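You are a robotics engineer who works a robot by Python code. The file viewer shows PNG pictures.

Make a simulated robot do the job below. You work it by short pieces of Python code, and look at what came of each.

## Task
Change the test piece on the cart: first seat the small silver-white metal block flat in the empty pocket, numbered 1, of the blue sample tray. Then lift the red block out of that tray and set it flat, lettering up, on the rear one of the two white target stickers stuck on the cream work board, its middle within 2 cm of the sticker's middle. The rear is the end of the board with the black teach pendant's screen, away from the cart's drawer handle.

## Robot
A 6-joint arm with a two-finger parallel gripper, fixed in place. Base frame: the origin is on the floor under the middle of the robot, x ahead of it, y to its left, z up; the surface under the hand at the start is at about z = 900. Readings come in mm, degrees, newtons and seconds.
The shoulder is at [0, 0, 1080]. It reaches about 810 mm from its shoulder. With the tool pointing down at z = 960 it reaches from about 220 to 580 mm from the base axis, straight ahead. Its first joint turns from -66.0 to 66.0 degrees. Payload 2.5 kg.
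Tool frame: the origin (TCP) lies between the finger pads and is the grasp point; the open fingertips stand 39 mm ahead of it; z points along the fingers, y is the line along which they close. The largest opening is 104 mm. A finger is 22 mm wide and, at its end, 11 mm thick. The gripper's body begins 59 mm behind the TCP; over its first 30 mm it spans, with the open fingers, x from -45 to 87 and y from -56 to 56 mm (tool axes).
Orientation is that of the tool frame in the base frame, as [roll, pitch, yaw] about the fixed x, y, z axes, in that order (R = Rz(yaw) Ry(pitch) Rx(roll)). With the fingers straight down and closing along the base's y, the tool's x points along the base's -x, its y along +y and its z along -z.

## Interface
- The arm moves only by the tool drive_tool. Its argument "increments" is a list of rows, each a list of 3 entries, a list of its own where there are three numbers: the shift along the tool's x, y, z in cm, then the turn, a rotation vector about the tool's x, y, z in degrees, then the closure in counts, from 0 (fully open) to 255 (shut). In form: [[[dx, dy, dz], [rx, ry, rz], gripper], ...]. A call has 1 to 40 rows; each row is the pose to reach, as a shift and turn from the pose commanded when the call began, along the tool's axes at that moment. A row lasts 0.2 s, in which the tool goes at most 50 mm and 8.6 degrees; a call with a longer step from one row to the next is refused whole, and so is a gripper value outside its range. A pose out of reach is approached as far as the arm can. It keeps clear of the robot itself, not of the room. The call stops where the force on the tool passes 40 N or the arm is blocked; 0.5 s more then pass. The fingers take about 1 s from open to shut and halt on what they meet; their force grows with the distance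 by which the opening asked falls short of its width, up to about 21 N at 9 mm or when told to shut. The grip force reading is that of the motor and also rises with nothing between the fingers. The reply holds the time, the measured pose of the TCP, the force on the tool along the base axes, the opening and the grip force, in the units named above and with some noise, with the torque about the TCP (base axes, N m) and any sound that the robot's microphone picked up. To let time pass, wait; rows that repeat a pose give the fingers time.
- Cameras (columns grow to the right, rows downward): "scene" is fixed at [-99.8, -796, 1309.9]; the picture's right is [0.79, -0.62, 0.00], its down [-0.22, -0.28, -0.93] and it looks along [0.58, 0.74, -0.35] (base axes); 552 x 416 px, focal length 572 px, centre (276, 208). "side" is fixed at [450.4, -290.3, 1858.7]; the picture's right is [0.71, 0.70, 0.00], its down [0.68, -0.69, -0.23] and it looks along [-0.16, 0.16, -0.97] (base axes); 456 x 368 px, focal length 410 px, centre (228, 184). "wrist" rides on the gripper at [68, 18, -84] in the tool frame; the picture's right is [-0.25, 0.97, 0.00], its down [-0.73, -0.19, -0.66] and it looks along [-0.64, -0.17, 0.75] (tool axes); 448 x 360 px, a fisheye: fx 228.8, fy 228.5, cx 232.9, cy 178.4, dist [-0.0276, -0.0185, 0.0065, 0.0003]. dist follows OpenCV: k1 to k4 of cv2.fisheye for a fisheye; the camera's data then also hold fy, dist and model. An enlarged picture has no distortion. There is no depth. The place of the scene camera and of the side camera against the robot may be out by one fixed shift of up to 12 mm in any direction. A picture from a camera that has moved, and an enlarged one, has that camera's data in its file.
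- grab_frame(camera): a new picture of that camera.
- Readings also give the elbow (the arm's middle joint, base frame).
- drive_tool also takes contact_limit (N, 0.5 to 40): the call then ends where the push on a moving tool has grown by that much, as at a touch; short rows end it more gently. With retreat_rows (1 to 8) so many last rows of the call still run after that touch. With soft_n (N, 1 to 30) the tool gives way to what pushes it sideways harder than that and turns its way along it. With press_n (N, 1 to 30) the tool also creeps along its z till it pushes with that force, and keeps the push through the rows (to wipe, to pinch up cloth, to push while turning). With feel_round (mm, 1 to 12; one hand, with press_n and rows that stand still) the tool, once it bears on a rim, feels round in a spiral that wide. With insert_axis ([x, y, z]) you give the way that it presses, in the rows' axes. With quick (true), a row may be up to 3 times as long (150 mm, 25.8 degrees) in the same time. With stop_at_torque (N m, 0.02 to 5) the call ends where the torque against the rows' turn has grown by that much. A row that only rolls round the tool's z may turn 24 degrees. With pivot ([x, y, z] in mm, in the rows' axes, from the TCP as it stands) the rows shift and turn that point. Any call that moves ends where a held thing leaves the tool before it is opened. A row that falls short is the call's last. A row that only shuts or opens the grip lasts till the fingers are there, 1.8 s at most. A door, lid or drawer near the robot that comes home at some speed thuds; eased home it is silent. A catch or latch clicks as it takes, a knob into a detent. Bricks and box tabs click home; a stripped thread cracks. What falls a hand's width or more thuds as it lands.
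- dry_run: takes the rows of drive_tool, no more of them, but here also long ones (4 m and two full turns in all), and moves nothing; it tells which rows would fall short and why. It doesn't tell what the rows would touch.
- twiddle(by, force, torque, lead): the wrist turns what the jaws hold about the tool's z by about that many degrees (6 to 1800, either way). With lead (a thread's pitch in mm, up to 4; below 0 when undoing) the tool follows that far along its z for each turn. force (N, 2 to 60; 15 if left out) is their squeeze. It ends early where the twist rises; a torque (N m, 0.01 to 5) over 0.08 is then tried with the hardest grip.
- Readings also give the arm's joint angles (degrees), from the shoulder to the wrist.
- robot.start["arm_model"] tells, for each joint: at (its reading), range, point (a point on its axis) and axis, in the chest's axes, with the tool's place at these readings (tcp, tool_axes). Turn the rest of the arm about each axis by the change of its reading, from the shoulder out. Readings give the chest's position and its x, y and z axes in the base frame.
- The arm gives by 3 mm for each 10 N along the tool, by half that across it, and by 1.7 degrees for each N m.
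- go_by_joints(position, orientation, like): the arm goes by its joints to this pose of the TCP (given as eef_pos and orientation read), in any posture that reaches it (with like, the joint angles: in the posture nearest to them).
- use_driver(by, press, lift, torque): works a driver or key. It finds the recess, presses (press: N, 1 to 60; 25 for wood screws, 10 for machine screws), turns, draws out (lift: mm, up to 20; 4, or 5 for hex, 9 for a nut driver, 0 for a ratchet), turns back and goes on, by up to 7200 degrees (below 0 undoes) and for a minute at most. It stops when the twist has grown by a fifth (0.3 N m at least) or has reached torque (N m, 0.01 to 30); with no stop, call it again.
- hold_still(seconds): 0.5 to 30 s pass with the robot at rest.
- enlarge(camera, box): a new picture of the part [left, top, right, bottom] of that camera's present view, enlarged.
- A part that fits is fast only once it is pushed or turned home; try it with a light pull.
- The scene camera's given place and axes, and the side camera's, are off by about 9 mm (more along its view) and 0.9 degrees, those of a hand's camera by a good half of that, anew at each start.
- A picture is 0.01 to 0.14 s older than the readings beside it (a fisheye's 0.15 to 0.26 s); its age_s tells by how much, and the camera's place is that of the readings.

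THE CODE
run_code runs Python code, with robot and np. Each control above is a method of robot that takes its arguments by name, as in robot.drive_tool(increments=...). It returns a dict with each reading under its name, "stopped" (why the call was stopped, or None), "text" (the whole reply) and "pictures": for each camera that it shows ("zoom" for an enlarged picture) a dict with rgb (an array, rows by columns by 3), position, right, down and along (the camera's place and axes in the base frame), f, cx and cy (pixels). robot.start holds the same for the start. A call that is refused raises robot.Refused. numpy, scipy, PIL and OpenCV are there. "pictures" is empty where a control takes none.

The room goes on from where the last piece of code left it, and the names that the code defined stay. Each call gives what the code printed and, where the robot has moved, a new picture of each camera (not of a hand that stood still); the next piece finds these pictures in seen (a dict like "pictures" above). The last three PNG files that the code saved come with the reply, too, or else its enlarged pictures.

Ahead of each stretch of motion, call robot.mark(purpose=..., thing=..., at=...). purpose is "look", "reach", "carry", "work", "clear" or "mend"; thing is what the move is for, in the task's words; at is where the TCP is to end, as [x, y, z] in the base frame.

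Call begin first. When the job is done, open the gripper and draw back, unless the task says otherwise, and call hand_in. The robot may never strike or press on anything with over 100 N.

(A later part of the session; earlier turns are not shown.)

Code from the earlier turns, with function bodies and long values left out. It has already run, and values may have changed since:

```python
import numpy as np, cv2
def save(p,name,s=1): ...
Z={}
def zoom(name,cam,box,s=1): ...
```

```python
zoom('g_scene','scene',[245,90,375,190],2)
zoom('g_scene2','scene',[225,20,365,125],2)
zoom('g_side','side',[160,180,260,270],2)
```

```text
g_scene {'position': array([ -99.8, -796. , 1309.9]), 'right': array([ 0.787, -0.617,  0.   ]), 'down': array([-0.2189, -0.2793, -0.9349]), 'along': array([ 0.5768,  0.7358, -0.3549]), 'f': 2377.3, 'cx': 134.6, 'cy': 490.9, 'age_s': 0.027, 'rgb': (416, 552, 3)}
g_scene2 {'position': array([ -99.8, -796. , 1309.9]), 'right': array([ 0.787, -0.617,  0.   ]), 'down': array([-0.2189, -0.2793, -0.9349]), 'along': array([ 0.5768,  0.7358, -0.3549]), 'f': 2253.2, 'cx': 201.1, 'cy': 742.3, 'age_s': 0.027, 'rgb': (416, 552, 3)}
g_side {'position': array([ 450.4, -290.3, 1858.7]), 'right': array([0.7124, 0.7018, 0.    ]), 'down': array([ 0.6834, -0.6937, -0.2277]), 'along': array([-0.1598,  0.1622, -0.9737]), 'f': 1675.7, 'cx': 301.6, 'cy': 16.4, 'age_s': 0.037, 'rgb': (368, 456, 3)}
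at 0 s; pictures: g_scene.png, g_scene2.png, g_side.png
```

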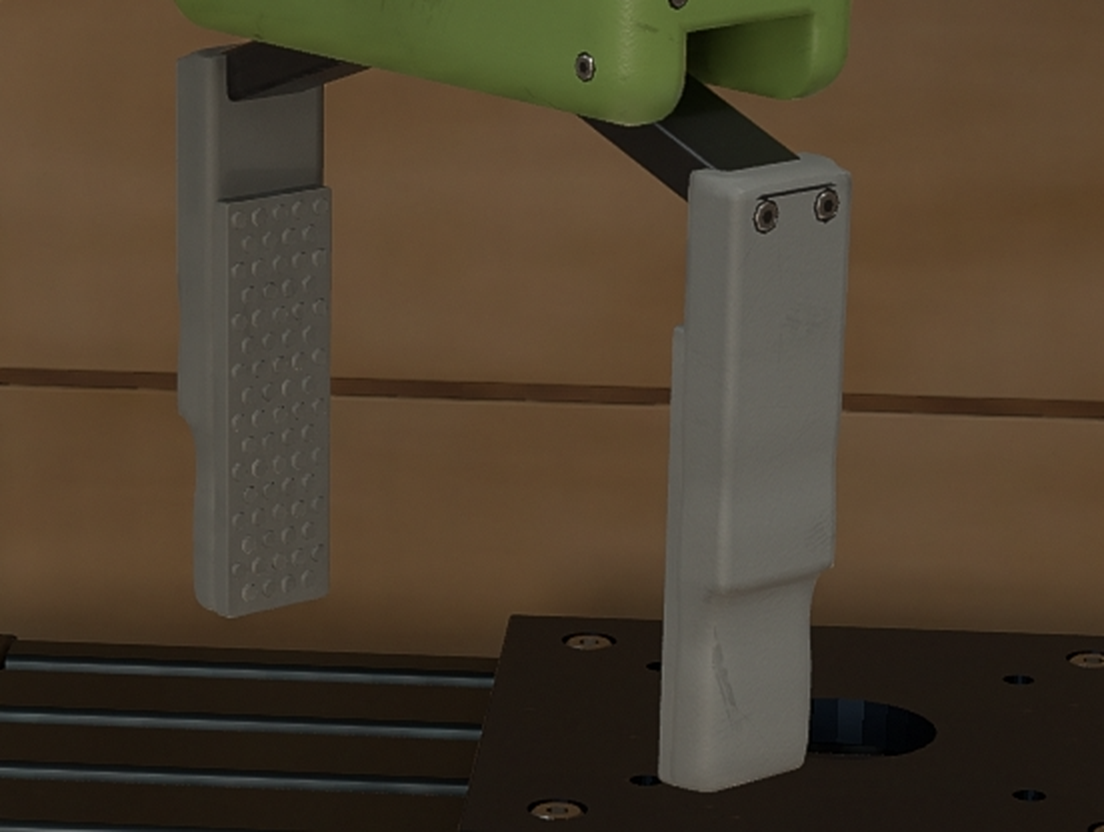

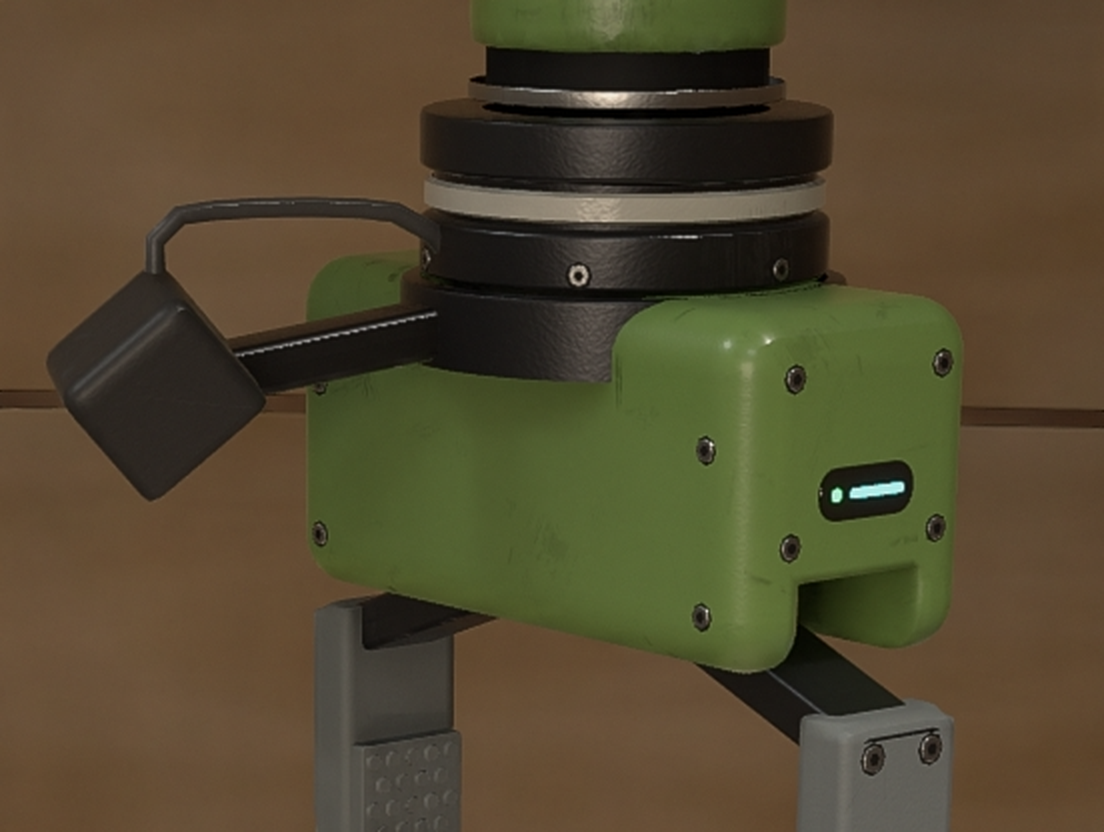

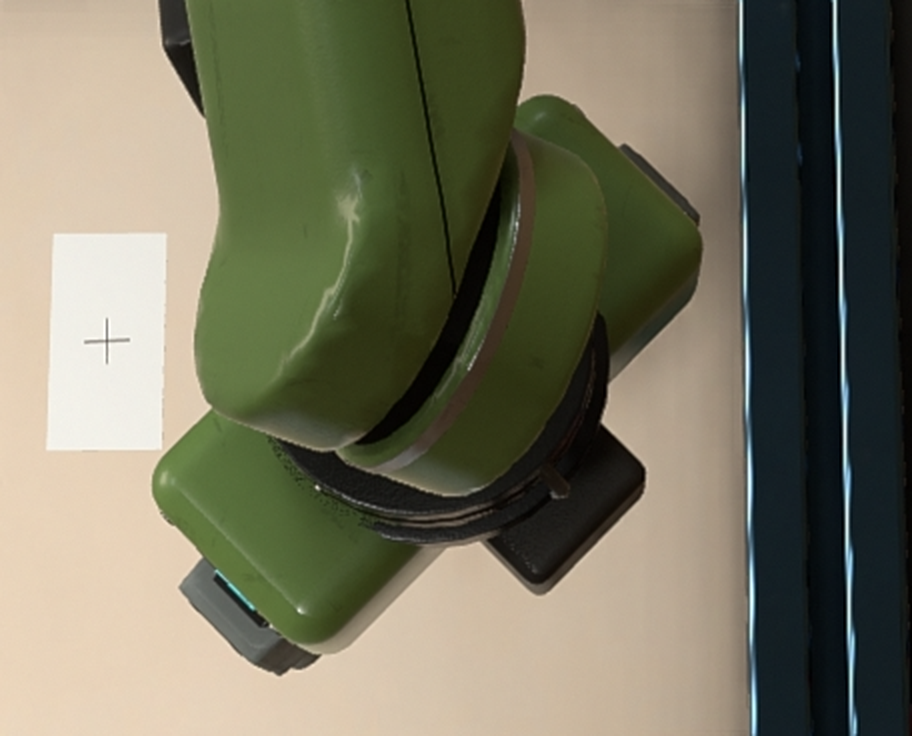

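```python
from scipy.spatial.transform import Rotation as Rot
from scipy.optimize import least_squares
np.set_printoptions(precision=2,suppress=True,linewidth=160)
def pose_of(r): return np.array(r['eef_pos'],float),Rot.from_euler('xyz',r['orientation'],degrees=True).as_matrix()
POSE={k:pose_of(robot.start) for k in Z}
OBS=[]
def add(img,**k):
    for n,uv in k.items():
        OBS[:]=[o for o in OBS if not(o[0]==img and o[1]==n)]
        OBS.append((img,n,np.array(uv,float)/2))
add('p_scene',A=(255,457),B=(427,292),C=(646,319),D=(487,486),T1=(110,479),T2=(360,252),A2=(637,505),D2=(877,536),C2=(1017,363),Bf=(428,344))
add('p_side',A=(293,169),B=(655,235),C=(631,416),D=(265,348),T1=(232,73),T2=(739,165),A2=(246,466),D2=(218,651),C2=(589,720))
add('p_wrist',A=(372,415),B=(467,658),C=(278,773),D=(167,559),T1=(455,280),T2=(575,643),A2=(51,644),Bf=(436,644))
add('r_scene',A4=(471,491),D4=(729,525),C4=(822,338),T4=(829,588),T3=(955,321),D3=(308,470),C3=(427,290),Udot=(959,527),rK1=(581,408),rK2=(654,417),rF1=(729,270),rF2=(663,262))
add('r_side',A4=(293,305),D4=(263,500),C4=(645,575),T4=(171,577),T3=(709,686),D3=(313,179),C3=(689,251),Udot=(448,685),rK1=(326,381),rK2=(323,437),rF1=(635,497),rF2=(642,441))
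add('r_wrist',A4=(484,252),D4=(257,414),T4=(96,431),T3=(500,765),Udot=(260,596),rK1=(449,397),rK2=(392,446),rF1=(629,651),rF2=(688,612))
add('s_scene',S0=(544.5,394.5),S1=(283,292),S2=(853,330),S3=(818,502),S4=(224,461))
add('s_side',S0=(448,376.5),S1=(535,220),S2=(527,534),S3=(360,534),S4=(371,220))
add('s_wrist',S0=(479,216),S2=(528,646),S3=(243,452))
add('b_scene',R4=(162,577),R1=(137,365),bF1=(252,270),bF2=(260,326),bK1=(873,367),bK2=(849,310))
add('b_side',R4=(368,172),R1=(566,172),R2=(556,571),bF1=(476,229),bF2=(420,229),bK1=(409,568),bK2=(466,563))
add('b_wrist',R4=(449,262),R1=(659,364),R2=(581,645),bF1=(525,415),bF2=(468,391),bK1=(417,638),bK2=(473,658))
def camname(img): return 'scene' if 'scene' in img else 'side' if 'side' in img else 'wrist'
def nomR(p):
    M=np.array([p['right'],p['down'],p['along']]).T
    u,s,v=np.linalg.svd(M); return u@v
CAL={c:np.zeros(6) for c in('scene','side','wrist')}
def cam(img,cal=None):
    cal=cal or CAL; p=Z[img]; R=nomR(p); d=cal[camname(img)]
    return np.array(p['position'])+R@d[:3], R@Rot.from_rotvec(np.radians(d[3:])).as_matrix()
def proj(img,X,cal=None):
    o,R=cam(img,cal); p=Z[img]; q=(np.asarray(X)-o)@R
    return np.stack([p['cx']+p['f']*q[...,0]/q[...,2],p['cy']+p['f']*q[...,1]/q[...,2]],-1)
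def ray(img,uv,cal=None):
    o,R=cam(img,cal); p=Z[img]; d=R@np.array([(uv[0]-p['cx'])/p['f'],(uv[1]-p['cy'])/p['f'],1]); return o,d/np.linalg.norm(d)
def tri(obs):
    A=np.zeros((3,3));b=np.zeros(3)
    for img,uv in obs:
        o,d=ray(img,uv);M=np.eye(3)-np.outer(d,d);A+=M;b+=M@o
    return np.linalg.solve(A,b)
def onz(img,uv2,z):
    o,d=ray(img,np.array(uv2)/2); return o+d*(z-o[2])/d[2]
names=sorted({o[1] for o in OBS})
for n in names:
    ob=[(o[0],o[2]) for o in OBS if o[1]==n]; X=tri(ob)
    print(n,X,[round(float(np.linalg.norm(np.cross(X-ray(*o)[0],ray(*o)[1]))),1) for o in ob])
p0,R0=pose_of(robot.start)
for t in ([11,52,39],[-11,52,39],[11,-52,39],[11,-63,39],[-11,-63,39]):
    print(t,2*proj('g_scene',p0+R0@np.array(t)))
zoom('f1_wrist','wrist',[70,135,190,285],2); zoom('f2_wrist','wrist',[295,95,425,280],2)
```

```text
A [417.89  -8.21 928.96] [6.3, 4.0, 9.6]
A2 [450.44 -59.36 930.42] [5.5, 4.6, 9.1]
A4 [ 515.98 -160.01  931.5 ] [3.8, 5.2, 7.8]
B [477.41  31.46 929.19] [7.0, 4.1, 10.5]
Bf [460.86   5.66 937.34] [5.9, 5.9]
C [497.4    0.51 929.55] [6.6, 4.6, 10.4]
C2 [530.51 -45.   932.77] [1.2, 1.2]
C3 [564.31 -95.32 932.6 ] [0.9, 0.9]
C4 [ 597.95 -145.54  932.3 ] [0.9, 0.9]
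D [437.69 -39.39 929.73] [5.8, 4.6, 9.5]
D2 [471.14 -84.7  931.94] [1.3, 1.3]
D3 [ 504.88 -134.84  931.58] [1.0, 1.0]
D4 [ 536.02 -190.32  931.51] [3.3, 5.4, 7.5]
R1 [ 379.41 -413.5   917.32] [0.9, 2.4, 2.4]
R2 [ 429.03 -463.48  917.44] [2.7, 2.7]
R4 [ 353.68 -439.06  916.86] [0.8, 1.7, 1.6]
S0 [ 258.68 -297.65  917.32] [2.9, 2.1, 4.3]
S1 [ 247.52 -261.68  915.63] [1.0, 1.0]
S2 [ 291.34 -307.98  917.86] [2.6, 2.2, 3.8]
S3 [ 268.76 -330.38  917.36] [2.4, 1.9, 3.6]
S4 [ 224.65 -284.4   915.3 ] [0.8, 0.8]
T1 [396.45  -1.96 928.65] [6.5, 3.9, 9.7]
T2 [480.12  53.99 928.42] [7.3, 4.1, 10.8]
T3 [ 617.5  -157.31  930.84] [4.3, 5.4, 8.6]
T4 [ 533.37 -212.18  930.89] [3.0, 5.1, 6.9]
Udot [ 584.77 -189.4   917.59] [3.6, 5.5, 7.9]
bF1 [ 376.33 -429.    937.41] [0.6, 2.4, 2.3]
bF2 [ 369.55 -435.91  937.32] [0.8, 1.8, 1.7]
bK1 [ 410.44 -477.45  937.11] [0.3, 2.3, 2.2]
bK2 [ 417.04 -469.88  937.11] [0.3, 2.4, 2.4]
rF1 [ 583.5  -143.19  942.88] [4.4, 5.2, 8.4]
rF2 [ 577.85 -135.06  942.86] [4.5, 5.4, 8.8]
rK1 [ 528.9  -167.82  943.39] [3.7, 5.3, 7.8]
rK2 [ 535.48 -175.47  943.08] [3.4, 5.1, 7.4]
[11, 52, 39] [234.86 712.17]
[-11, 52, 39] [339.54 687.53]
[11, -52, 39] [666.1  879.67]
[11, -63, 39] [717.28 899.55]
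[-11, -63, 39] [825.84 868.59]
f1_wrist {'position': array([ 298.4, -242.8, 1199.5]), 'right': array([ 0.25,  0.97, -0.  ]), 'down': array([ 0.73, -0.19,  0.66]), 'along': array([ 0.64, -0.17, -0.75]), 'f': 497.7, 'cx': 521.5, 'cy': 119.9, 'age_s': 0.22, 'rgb': (448, 448, 3)}
f2_wrist {'position': array([ 298.4, -242.8, 1199.5]), 'right': array([ 0.25,  0.97, -0.  ]), 'down': array([ 0.73, -0.19,  0.66]), 'along': array([ 0.64, -0.17, -0.75]), 'f': 353.9, 'cx': -62.8, 'cy': 196.5, 'age_s': 0.22, 'rgb': (448, 448, 3)}
at 0 s; pictures: f1_wrist.png, f2_wrist.png
```

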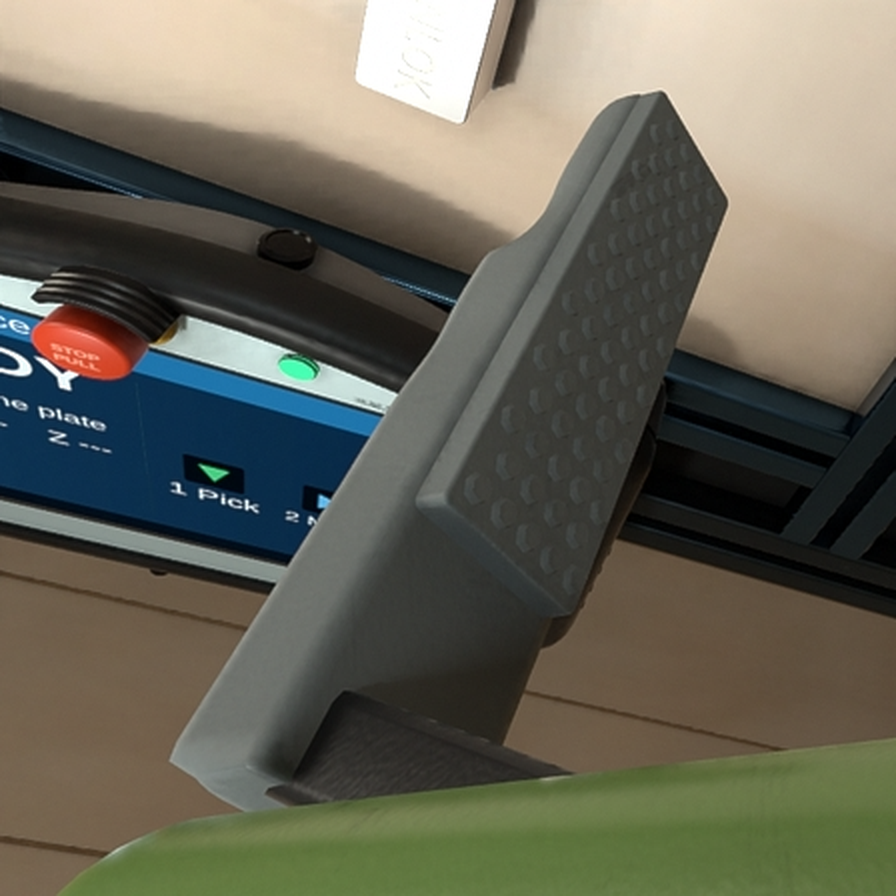

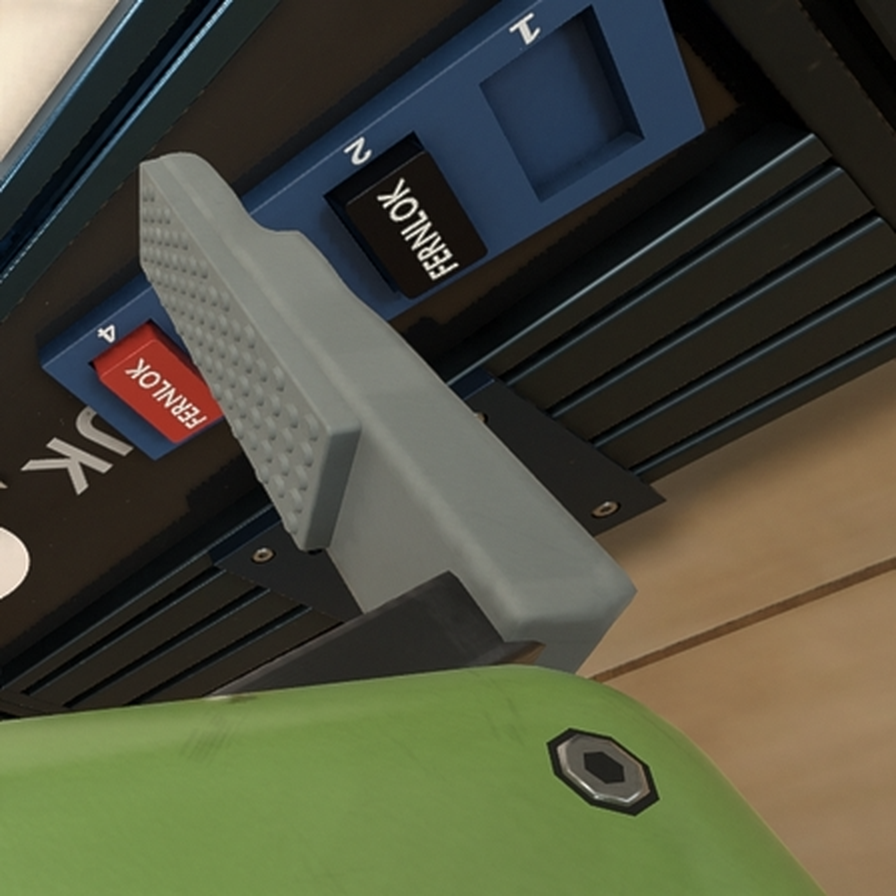

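```python
for k in Z: POSE.setdefault(k,pose_of(robot.start))
GAP={k:103.8 for k in Z}
PADOBS=[] # img, sx, sy, tip(1)/top(0), uv
def addpad(img,l):
    PADOBS[:]=[o for o in PADOBS if o[0]!=img]
    for sx,sy,t,uv in l: PADOBS.append((img,sx,sy,t,np.array(uv,float)/2))
addpad('f1_wrist',[(1,-1,1,(663,91)),(-1,-1,1,(729,203)),(1,-1,0,(447,500)),(-1,-1,0,(570,616))])
addpad('f2_wrist',[(1,1,1,(139,161)),(-1,1,1,(140,265)),(1,1,0,(333,433)),(-1,1,0,(301,549))])
addpad('g_scene',[(1,1,1,(229,617)),(-1,1,1,(329,596)),(1,1,0,(229,203)),(-1,1,0,(330,187)),(1,-1,1,(659,780)),(1,-1,0,(674,327))])
PLANES=[['A','B','C','D','A2','C2','D2','C3','D3','A4','C4','D4'],['S0','S1','S2','S3','S4','R1','R2','R4','R3','R0'],['bF1','bF2','bK1','bK2'],['rF1','rF2','rK1','rK2']]
STATE={k:0 for k in Z}
PT={}
def ba(verbose=True):
    global PT,EX
    names=sorted({o[1] for o in OBS if sum(q[1]==o[1] for q in OBS)>1 and o[1]!='Bf'})
    X0=np.array([tri([(o[0],o[2]) for o in OBS if o[1]==n]) for n in names]); idx={n:i for i,n in enumerate(names)}
    ns=max(STATE.values())+1
    # per state: dpos(3), drot(3), dz finger, dgap
    x0=np.r_[CAL['scene'],CAL['side'],CAL['wrist'],10.7,67,np.zeros(8*ns),X0.ravel()]
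    def unpack(x):
        return {'scene':x[0:6],'side':x[6:12],'wrist':x[12:18]},x[18],x[19],x[20:20+8*ns].reshape(ns,8),x[20+8*ns:].reshape(-1,3)
    imgs=sorted({o[0] for o in OBS})
    G={im:([idx[o[1]] for o in OBS if o[0]==im and o[1] in idx],np.array([o[2] for o in OBS if o[0]==im and o[1] in idx])) for im in imgs}
    def res(x,rep=False):
        cal,hw,L,S,X=unpack(x); r=[]
        for im,(ii,uv) in G.items():
            if not ii: continue
            P=X[ii]
            if camname(im)=='wrist':
                s=S[STATE[im]]; p,R=POSE[im]
                P=(P-p-s[:3])@Rot.from_rotvec(np.radians(s[3:6])).as_matrix()+p
            e=proj(im,P,cal)-uv; r.append(e.ravel()/0.6)
            if rep: print(im,{names[i]:round(float(np.linalg.norm(q)),1) for i,q in zip(ii,e)})
        for im,sx,sy,t,uv in PADOBS:
            s=S[STATE[im]]; p,R=POSE[im]
            v=R@np.array([sx*hw,sy*(GAP[im]+s[7])/2,38.7+s[6]-(0 if t else L)])
            P=p+v if camname(im)=='wrist' else p+s[:3]+Rot.from_rotvec(np.radians(s[3:6])).apply(v)
            e=proj(im,P,cal)-uv; r.append(e/1.2)
            if rep: print(im,sx,sy,t,e)
        for c,sp,sr in(('scene',10,.9),('side',10,.9),('wrist',4,.5)):
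            r.append(cal[c][:3]/sp); r.append(cal[c][3:]/sr)
        r.append([(hw-10.7)/.3,S[0,6]/0.4])
        r.append((S/np.array([.3,.3,.3,.1,.1,.1,20,.8])).ravel())
        for pl in PLANES:
            z=np.array([X[idx[n],2] for n in pl if n in idx]); r.append((z-z.mean())/0.15)
        return np.concatenate(r)
    sol=least_squares(res,x0,loss='soft_l1',x_scale='jac')
    cal,hw,L,S,X=unpack(sol.x); CAL.update(cal); PT={n:X[i] for n,i in idx.items()}; EX=(hw,L,S)
    cov=np.linalg.pinv(sol.jac.T@sol.jac); sd=np.sqrt(np.diag(cov))[20+8*ns:].reshape(-1,3)
    if verbose: res(sol.x,True)
    print(cal,hw,L,'\n',S,sol.cost)
    for n in names: print(n,PT[n],sd[idx[n]])
ba()
```

```text
b_scene {'R4': 0.5, 'R1': 0.2, 'bF1': 0.2, 'bF2': 0.3, 'bK1': 0.2, 'bK2': 0.3}
b_side {'R4': 0.7, 'R1': 0.5, 'R2': 0.3, 'bF1': 1.0, 'bF2': 0.6, 'bK1': 0.4, 'bK2': 0.1}
b_wrist {'R4': 0.6, 'R1': 0.5, 'R2': 0.4, 'bF1': 1.4, 'bF2': 0.4, 'bK1': 0.1, 'bK2': 0.3}
p_scene {'A': 0.5, 'B': 0.3, 'C': 0.5, 'D': 0.4, 'T1': 0.3, 'T2': 0.3, 'A2': 0.3, 'D2': 0.2, 'C2': 0.2}
p_side {'A': 0.4, 'B': 0.1, 'C': 0.3, 'D': 0.3, 'T1': 0.3, 'T2': 0.2, 'A2': 0.4, 'D2': 0.1, 'C2': 0.2}
p_wrist {'A': 0.7, 'B': 0.1, 'C': 0.8, 'D': 0.6, 'T1': 0.5, 'T2': 0.5, 'A2': 0.3}
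r_scene {'A4': 0.3, 'D4': 0.3, 'C4': 0.1, 'T4': 0.6, 'T3': 0.1, 'D3': 0.1, 'C3': 0.4, 'Udot': 0.2, 'rK1': 0.3, 'rK2': 1.2, 'rF1': 0.5, 'rF2': 0.1}
r_side {'A4': 0.5, 'D4': 0.4, 'C4': 0.0, 'T4': 0.3, 'T3': 0.2, 'D3': 0.1, 'C3': 0.5, 'Udot': 0.2, 'rK1': 0.5, 'rK2': 0.8, 'rF1': 0.8, 'rF2': 0.4}
r_wrist {'A4': 0.6, 'D4': 0.4, 'T4': 1.8, 'T3': 0.1, 'Udot': 0.3, 'rK1': 0.4, 'rK2': 1.0, 'rF1': 0.5, 'rF2': 0.3}
s_scene {'S0': 0.1, 'S1': 0.2, 'S2': 0.1, 'S3': 0.2, 'S4': 0.2}
s_side {'S0': 0.1, 'S1': 0.3, 'S2': 0.1, 'S3': 0.6, 'S4': 0.3}
s_wrist {'S0': 0.1, 'S2': 0.1, 'S3': 0.2}
f1_wrist 1 -1 1 [ 0.1  -0.36]
f1_wrist -1 -1 1 [-0.11 -0.5 ]
f1_wrist 1 -1 0 [-0.84  0.43]
f1_wrist -1 -1 0 [ 1.06 -0.04]
f2_wrist 1 1 1 [0.52 0.72]
f2_wrist -1 1 1 [ 0.4  -0.87]
f2_wrist 1 1 0 [-1.41 -0.54]
f2_wrist -1 1 0 [0.59 1.42]
g_scene 1 1 1 [0.04 0.36]
g_scene -1 1 1 [-0.38 -0.44]
g_scene 1 1 0 [-0.27  0.87]
g_scene -1 1 0 [0.43 0.45]
g_scene 1 -1 1 [ 0.05 -0.22]
g_scene 1 -1 0 [ 0.08 -0.33]
{'scene': array([-1.12,  7.78, -3.39, -0.55,  0.19, -0.03]), 'side': array([-5.64,  4.51,  4.68,  0.09, -0.02,  0.03]), 'wrist': array([ 0.35, -5.61, -0.88,  0.37,  0.49, -0.25])} 10.467339101032453 68.44933177124267 
 [[ 0.    0.01  0.01  0.01 -0.01  0.   -0.03  0.18]] 28.600147172159794
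A [414.99  -6.75 914.94] [1.04 1.74 1.31]
A2 [448.74 -57.65 915.02] [1.05 1.42 1.31]
A4 [ 516.37 -159.4   914.96] [1.22 0.89 1.31]
B [475.15  33.42 914.98] [1.36 2.01 1.32]
C [495.75   2.5  914.93] [1.39 1.82 1.32]
C2 [529.56 -48.24 914.99] [1.46 1.53 1.32]
C3 [563.59 -99.17 915.01] [1.57 1.28 1.32]
C4 [ 597.4  -149.97  914.99] [1.72 1.09 1.32]
D [435.53 -37.8  914.97] [1.04 1.54 1.31]
D2 [469.34 -88.55 915.  ] [1.08 1.25 1.31]
D3 [ 503.24 -139.29  914.96] [1.18 0.99 1.31]
D4 [ 536.94 -190.29  914.93] [1.31 0.8  1.3 ]
R1 [ 377.28 -418.79  902.09] [0.7  1.11 1.33]
R2 [ 427.76 -469.12  902.16] [0.91 1.45 1.33]
R4 [ 351.07 -444.81  902.15] [0.76 1.26 1.33]
S0 [ 253.78 -301.07  902.15] [0.85 0.6  1.33]
S1 [ 243.29 -267.45  902.11] [0.9  0.62 1.33]
S2 [ 287.17 -311.49  902.14] [0.69 0.58 1.32]
S3 [ 264.17 -334.49  902.2 ] [0.83 0.69 1.33]
S4 [ 220.32 -290.36  902.11] [1.03 0.67 1.33]
T1 [393.18  -0.61 914.86] [1.01 1.79 1.32]
T2 [477.69  55.93 914.49] [1.43 2.16 1.38]
T3 [ 619.39 -156.56  914.34] [1.84 1.1  1.35]
T4 [ 534.41 -212.47  913.99] [1.28 0.73 1.31]
Udot [ 586.48 -189.2   900.61] [1.62 0.92 1.4 ]
bF1 [ 374.15 -434.61  922.91] [0.73 1.2  1.21]
bF2 [ 367.23 -441.56  922.86] [0.73 1.24 1.21]
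bK1 [ 408.92 -483.44  922.91] [0.87 1.51 1.22]
bK2 [ 415.64 -475.79  922.81] [0.87 1.47 1.21]
rF1 [ 584.69 -142.3   926.88] [1.64 1.09 1.26]
rF2 [ 578.89 -134.13  926.88] [1.62 1.11 1.25]
rK1 [ 529.69 -167.35  926.99] [1.28 0.87 1.24]
rK2 [ 536.36 -175.14  926.89] [1.32 0.87 1.25]
at 0 s; pictures: none, as the robot has not moved
```

```python
def ortho(img,c,z,ang=0,half=(55,40),s=10):
    u=np.array([np.cos(np.radians(ang)),np.sin(np.radians(ang)),0]);v=np.array([-u[1],u[0],0])
    a=(np.arange(2*half[0]*s)+.5)/s-half[0]; b=half[1]-(np.arange(2*half[1]*s)+.5)/s
    A,B=np.meshgrid(a,b); P=np.array([c[0],c[1],z])+A[...,None]*u+B[...,None]*v
    uv=(proj(img,P)-.5).astype(np.float32)
    return cv2.remap(np.asarray(Z[img]['rgb']).astype(np.uint8),uv[...,0],uv[...,1],cv2.INTER_CUBIC)
def rectfit(img,mask,z):
    m=cv2.resize(mask.astype(np.float32),None,fx=4,fy=4,interpolation=cv2.INTER_LINEAR)>0
    cs,_=cv2.findContours(m.astype(np.uint8),cv2.RETR_EXTERNAL,cv2.CHAIN_APPROX_NONE)
    c=max(cs,key=cv2.contourArea)[:,0,:]
    P=np.array([onz(img,(q+.5)/2,z)[:2] for q in c]).astype(np.float32)
    return cv2.minAreaRect(P)
g=np.asarray(Z['b_wrist']['rgb']).astype(float); print(rectfit('b_wrist',g[...,2]-228,922.85))
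g=np.asarray(Z['b_scene']['rgb']).astype(float); print(rectfit('b_scene',(115-g[...,1])*(1)-1000*(np.arange(552)<96)[None,:],922.85))
g=np.asarray(Z['r_side']['rgb']).astype(float); print(rectfit('r_side',g[...,0]-g[...,2]-60,926.9))
for uv in [(360,202),(539,202),(529,595),(345,595)]: print(onz('b_side',uv,922.85))
for uv in [(309,315),(675,380),(650,565),(283,498)]: print(onz('r_side',uv,926.9))
def ang(v): return np.degrees(np.arctan2(v[1],v[0]))
print('pocket',(PT['A']+PT['B']+PT['C']+PT['D'])/4,np.linalg.norm(PT['A']-PT['B']),np.linalg.norm(PT['A']-PT['D']),ang(PT['B']-PT['A']),ang(PT['D4']-PT['A'])+90)
print('sticker',(PT['R4']+PT['R2'])/2,ang(PT['R2']-PT['R1']))
for z in (905,906,907): print(z,2*proj('p_scene',[*PT['B'][:2],z]),2*proj('p_wrist',[*PT['B'][:2],z]))
zoom('pend_scene','scene',[400,230,552,416],2); zoom('pend_wrist','wrist',[10,90,190,270],2)
print(tri([('p_scene',np.array([276,152])/2),('p_wrist',np.array([770,650])/2)]))
```

```text
((391.2504577636719, -458.64691162109375), (32.604129791259766, 68.1547622680664), 45.062564849853516)
((391.6944885253906, -458.98779296875), (32.88117218017578, 68.95140075683594), 44.9638786315918)
((556.3536376953125, -155.43748474121094), (70.90005493164062, 34.111690521240234), 33.88290023803711)
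[ 355.79 -446.26  922.85]
[ 379.29 -423.13  922.85]
[ 427.77 -471.52  922.85]
[ 404.04 -494.88  922.85]
[ 519.07 -160.47  926.9 ]
[ 575.93 -121.31  926.9 ]
[ 594.96 -149.84  926.9 ]
[ 538.27 -188.62  926.9 ]
pocket [455.36  -2.16 914.96] 72.33444977198519 37.22625068749064 33.731766821355336 33.60022194645341
sticker [ 389.41 -456.97  902.15] -44.91584448474988
905 [428.69 350.31] [431.47 641.24]
906 [428.57 344.5 ] [434.99 642.87]
907 [428.45 338.69] [438.54 644.5 ]
pend_scene {'position': array([ -99.8, -796. , 1309.9]), 'right': array([ 0.79, -0.62,  0.  ]), 'down': array([-0.22, -0.28, -0.93]), 'along': array([ 0.58,  0.74, -0.35]), 'f': 1278.1, 'cx': -65.3, 'cy': -49.2, 'age_s': 0.027, 'rgb': (416, 552, 3)}
pend_wrist {'position': array([ 298.4, -242.8, 1199.5]), 'right': array([ 0.25,  0.97, -0.  ]), 'down': array([ 0.73, -0.19,  0.66]), 'along': array([ 0.64, -0.17, -0.75]), 'f': 269.5, 'cx': 499.0, 'cy': 219.1, 'age_s': 0.22, 'rgb': (448, 448, 3)}
[486.58  92.93 919.32]
at 0 s; pictures: pend_scene.png, pend_wrist.png
```

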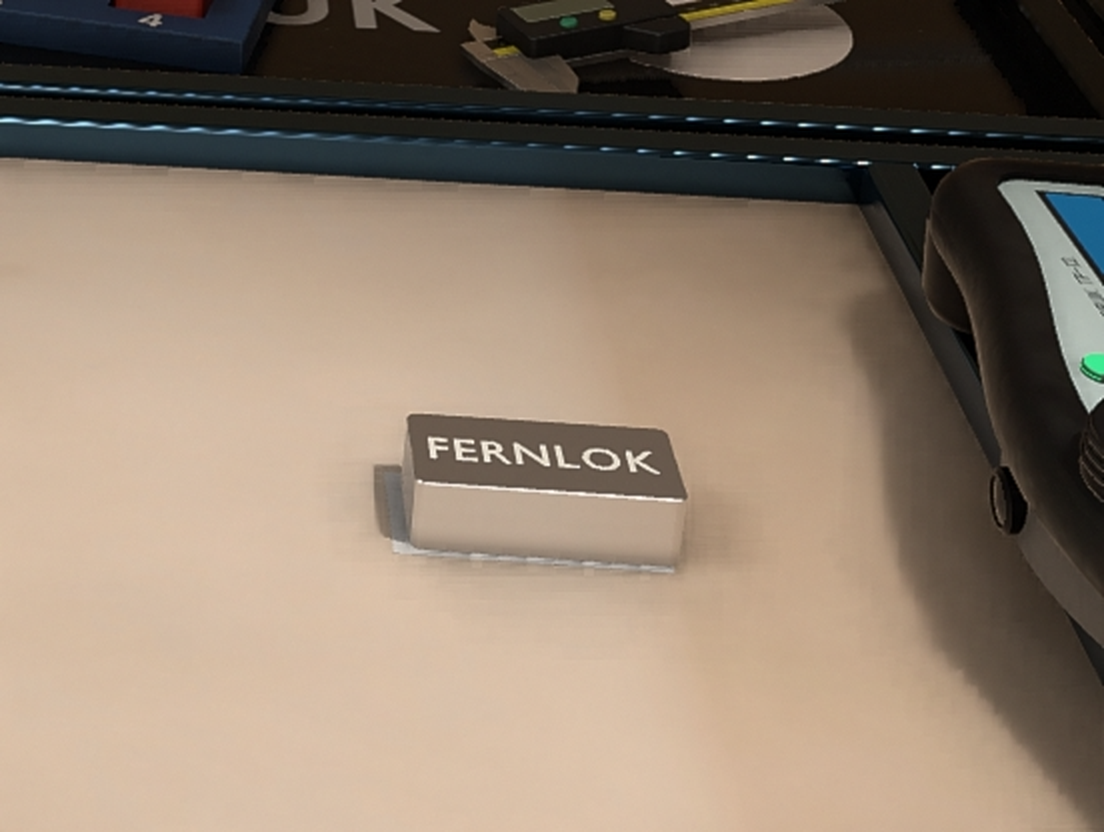

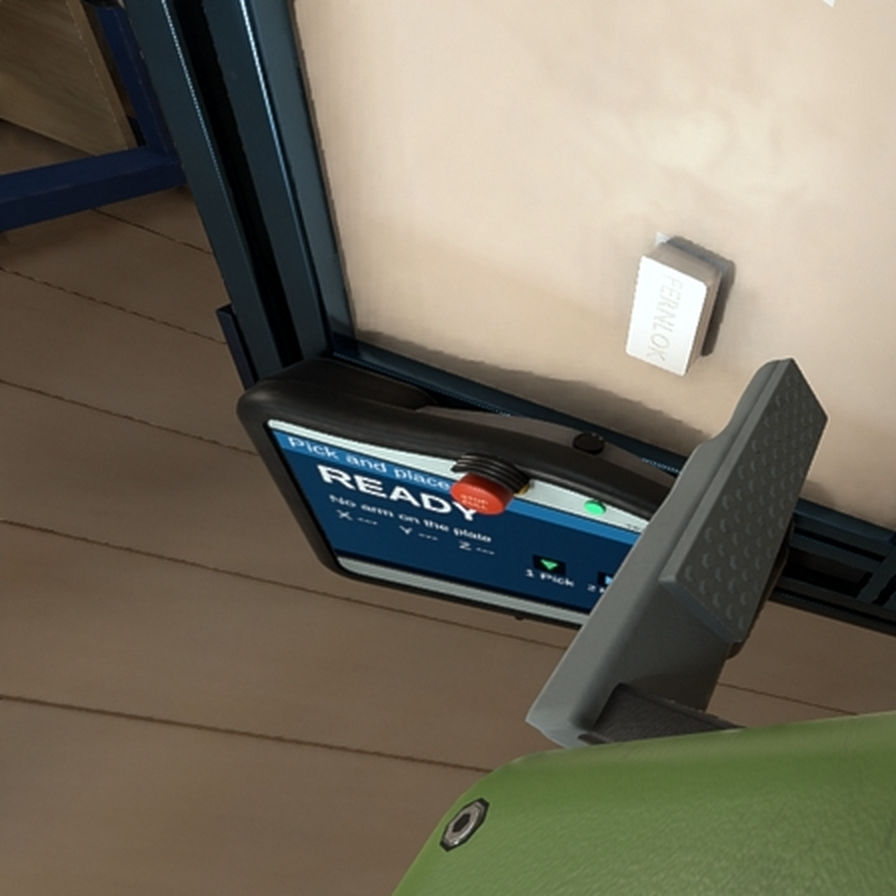

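```python
from scipy.spatial.transform import Slerp
def Rt(head,lean): return (Rot.from_euler('z',head,degrees=True)*Rot.from_euler('y',-lean,degrees=True)).as_matrix()@np.diag([-1.,1,-1])
CMD=[np.array([365.05,-260.,1114.05]),Rt(0,0)]
def row(p,R,g):
    p0,R0=CMD
    return [[float(v) for v in R0.T@(np.asarray(p)-p0)/10],[float(v) for v in np.degrees(Rot.from_matrix(R0.T@R).as_rotvec())],int(round(g))]
LEAN=8
def tcp_for(tip,R,ahead=39): return np.asarray(tip,float)-R[:,2]*ahead
for nm,tip,h in (('silver',(391.6,-458.9,914),-45),('silver up',(391.6,-458.9,975),-45),('pocket',(455.4,-2.2,918),33.7),('red',(557,-155,918),33.9),('red up',(557,-155,975),33.9)):
    for ln in (8,10):
        R=Rt(h,ln); r=robot.dry_run(increments=[row(tcp_for(tip,R),R,0)])
        print(nm,ln,r['text'])
print(tri([('pend_scene',np.array([1095,367])/2),('pend_wrist',np.array([595,508])/2)]),tri([('pend_scene',np.array([1000,498])/2),('pend_wrist',np.array([589,440])/2)]))
```

```text
silver 8 every row is in reach
silver 10 every row is in reach
silver up 8 every row is in reach
silver up 10 every row is in reach
pocket 8 every row is in reach
pocket 10 every row is in reach
red 8 every row is in reach
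red 10 every row is in reach
red up 8 every row is in reach
red up 10 every row is in reach
[ 482.21 -554.91  962.48] [ 450.31 -551.52  934.27]
at 0 s; pictures: scene, wrist, side
```

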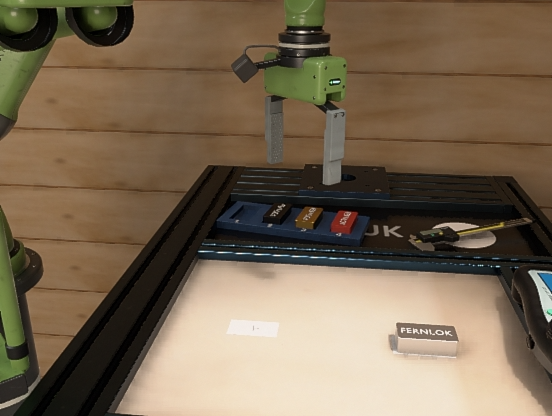

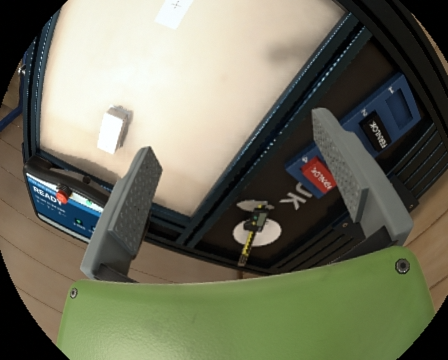

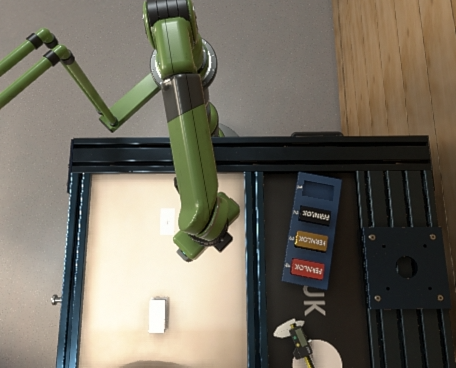

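```python
from math import comb
GRIP=[0]
def show(r): print(r['text'])
def plan(ctrl,R1,g1=None,step=38,astep=6.5,rot_win=(0,1),nmin=3):
    """Bezier path from the commanded pose through control points, eased in and out."""
    P=np.array([CMD[0]]+[np.asarray(c,float) for c in ctrl]); k=len(P)-1
    t=np.linspace(0,1,600); B=sum(comb(k,i)*((1-t)**(k-i)*t**i)[:,None]*P[i] for i in range(k+1))
    s=np.r_[0,np.cumsum(np.linalg.norm(np.diff(B,axis=0),axis=1))]; s=s/s[-1] if s[-1]>1e-6 else t
    sl=Slerp([0,1],Rot.from_matrix([CMD[1],R1])); g0=GRIP[0]; g1=g0 if g1 is None else g1
    tt=np.linspace(0,1,1001); v=np.minimum(1,np.minimum(tt,1-tt)/.28); e=np.cumsum(v); e/=e[-1]
    for n in range(nmin,41):
        u=np.interp(np.arange(n+1)/n,tt,e)
        pts=np.stack([np.interp(u,s,B[:,i]) for i in range(3)],1)
        w=np.clip((u-rot_win[0])/(rot_win[1]-rot_win[0]),0,1); Rs=sl(w)
        if np.linalg.norm(np.diff(pts,axis=0),axis=1).max()<=step and np.degrees((Rs[:-1].inv()*Rs[1:]).magnitude()).max()<=astep: break
    return [(pts[i],Rs[i].as_matrix(),g0+(g1-g0)*min(1,i/n/.8)) for i in range(1,n+1)]
def run(path,**k):
    global last
    last=robot.drive_tool(increments=[row(*q) for q in path],**k)
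    if last['stopped']: CMD[:]=list(pose_of(last))
    else: CMD[:]=[np.array(path[-1][0]),path[-1][1]]
    GRIP[0]=path[-1][2]; show(last); print('cmd',CMD[0],Rot.from_matrix(CMD[1]).as_euler('xyz',degrees=True)); return last
R1=Rt(-45,LEAN); pre=tcp_for((391.6,-458.9,914.5),R1,39+48)
path=plan([pre-R1[:,2]*60,pre],R1,130,rot_win=(0,.92))
print(len(path),robot.dry_run(increments=[row(*q) for q in path])['text'])
robot.mark(purpose='reach',thing='silver-white metal block',at=[float(v) for v in pre])
r=run(path)
```

```text
11 every row is in reach
clock: 2.6
eef_pos: [384.0, -451.2, 1001.4]
orientation: [-180.0, 7.8, 134.8]
force: [-0.2, -0.4, 0.1]
ft_torque: [0.02, -0.01, -0.05]
finger_gap: 51.2
gripper_force: 0.1
joint angles: [49.9, 57.5, 0.0, 43.9, -23.6, 84.0, -29.2]
elbow: [187.7, -223.2, 1233.6]
joints allow a turn about the tool's z of: [200.0, -140.0]
chest position: [-0.0, -0.1, 1079.0]
chest axes: [[1.0, 0.0, 0.0], [0.0, 1.0, 0.0], [0.0, 0.0, 1.0]]
cmd [ 383.04 -450.34 1000.65] [180.   8. 135.]
at 3 s; pictures: scene, wrist, side
```

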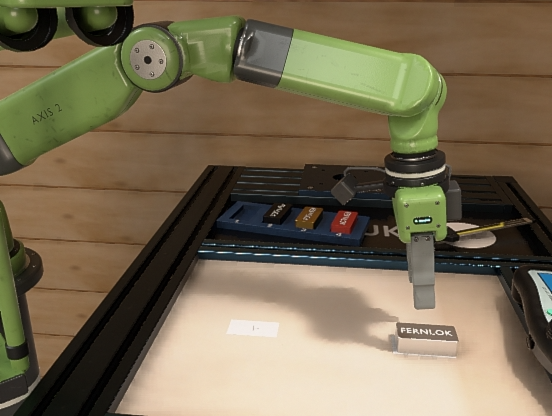

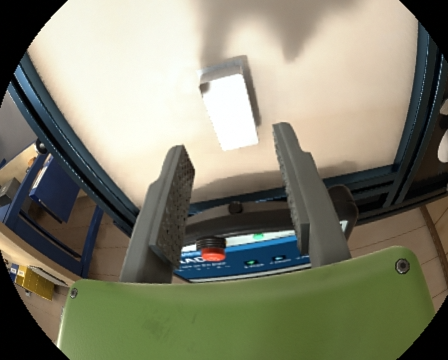

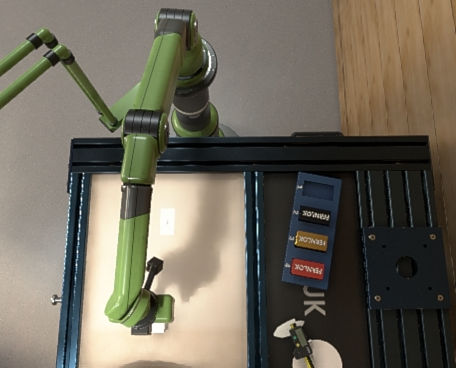

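```python
def zs(name,camera,box,state,s=2):
    r=robot.enlarge(camera=camera,box=box); Z[name]=r['pictures']['zoom']; save(Z[name],name+'.png',s)
    POSE[name]=pose_of(last); GAP[name]=last['finger_gap']; STATE[name]=state
    print(name,Z[name]['position'],Z[name]['f'],r.get('eef_pos'))
zs('b1_wrist','wrist',[178,48,282,156],1)
zs('f_wrist1','wrist',[135,110,335,275],1)
zs('g1_scene','scene',[360,255,490,365],1)
```

```text
b1_wrist [ 340.8 -383.  1074. ] 785.9 None
f_wrist1 [ 340.8 -383.  1074. ] 440.3 None
g1_scene [ -99.8 -796.  1309.9] 2161.2 None
at 3 s; pictures: b1_wrist.png, f_wrist1.png, g1_scene.png
```

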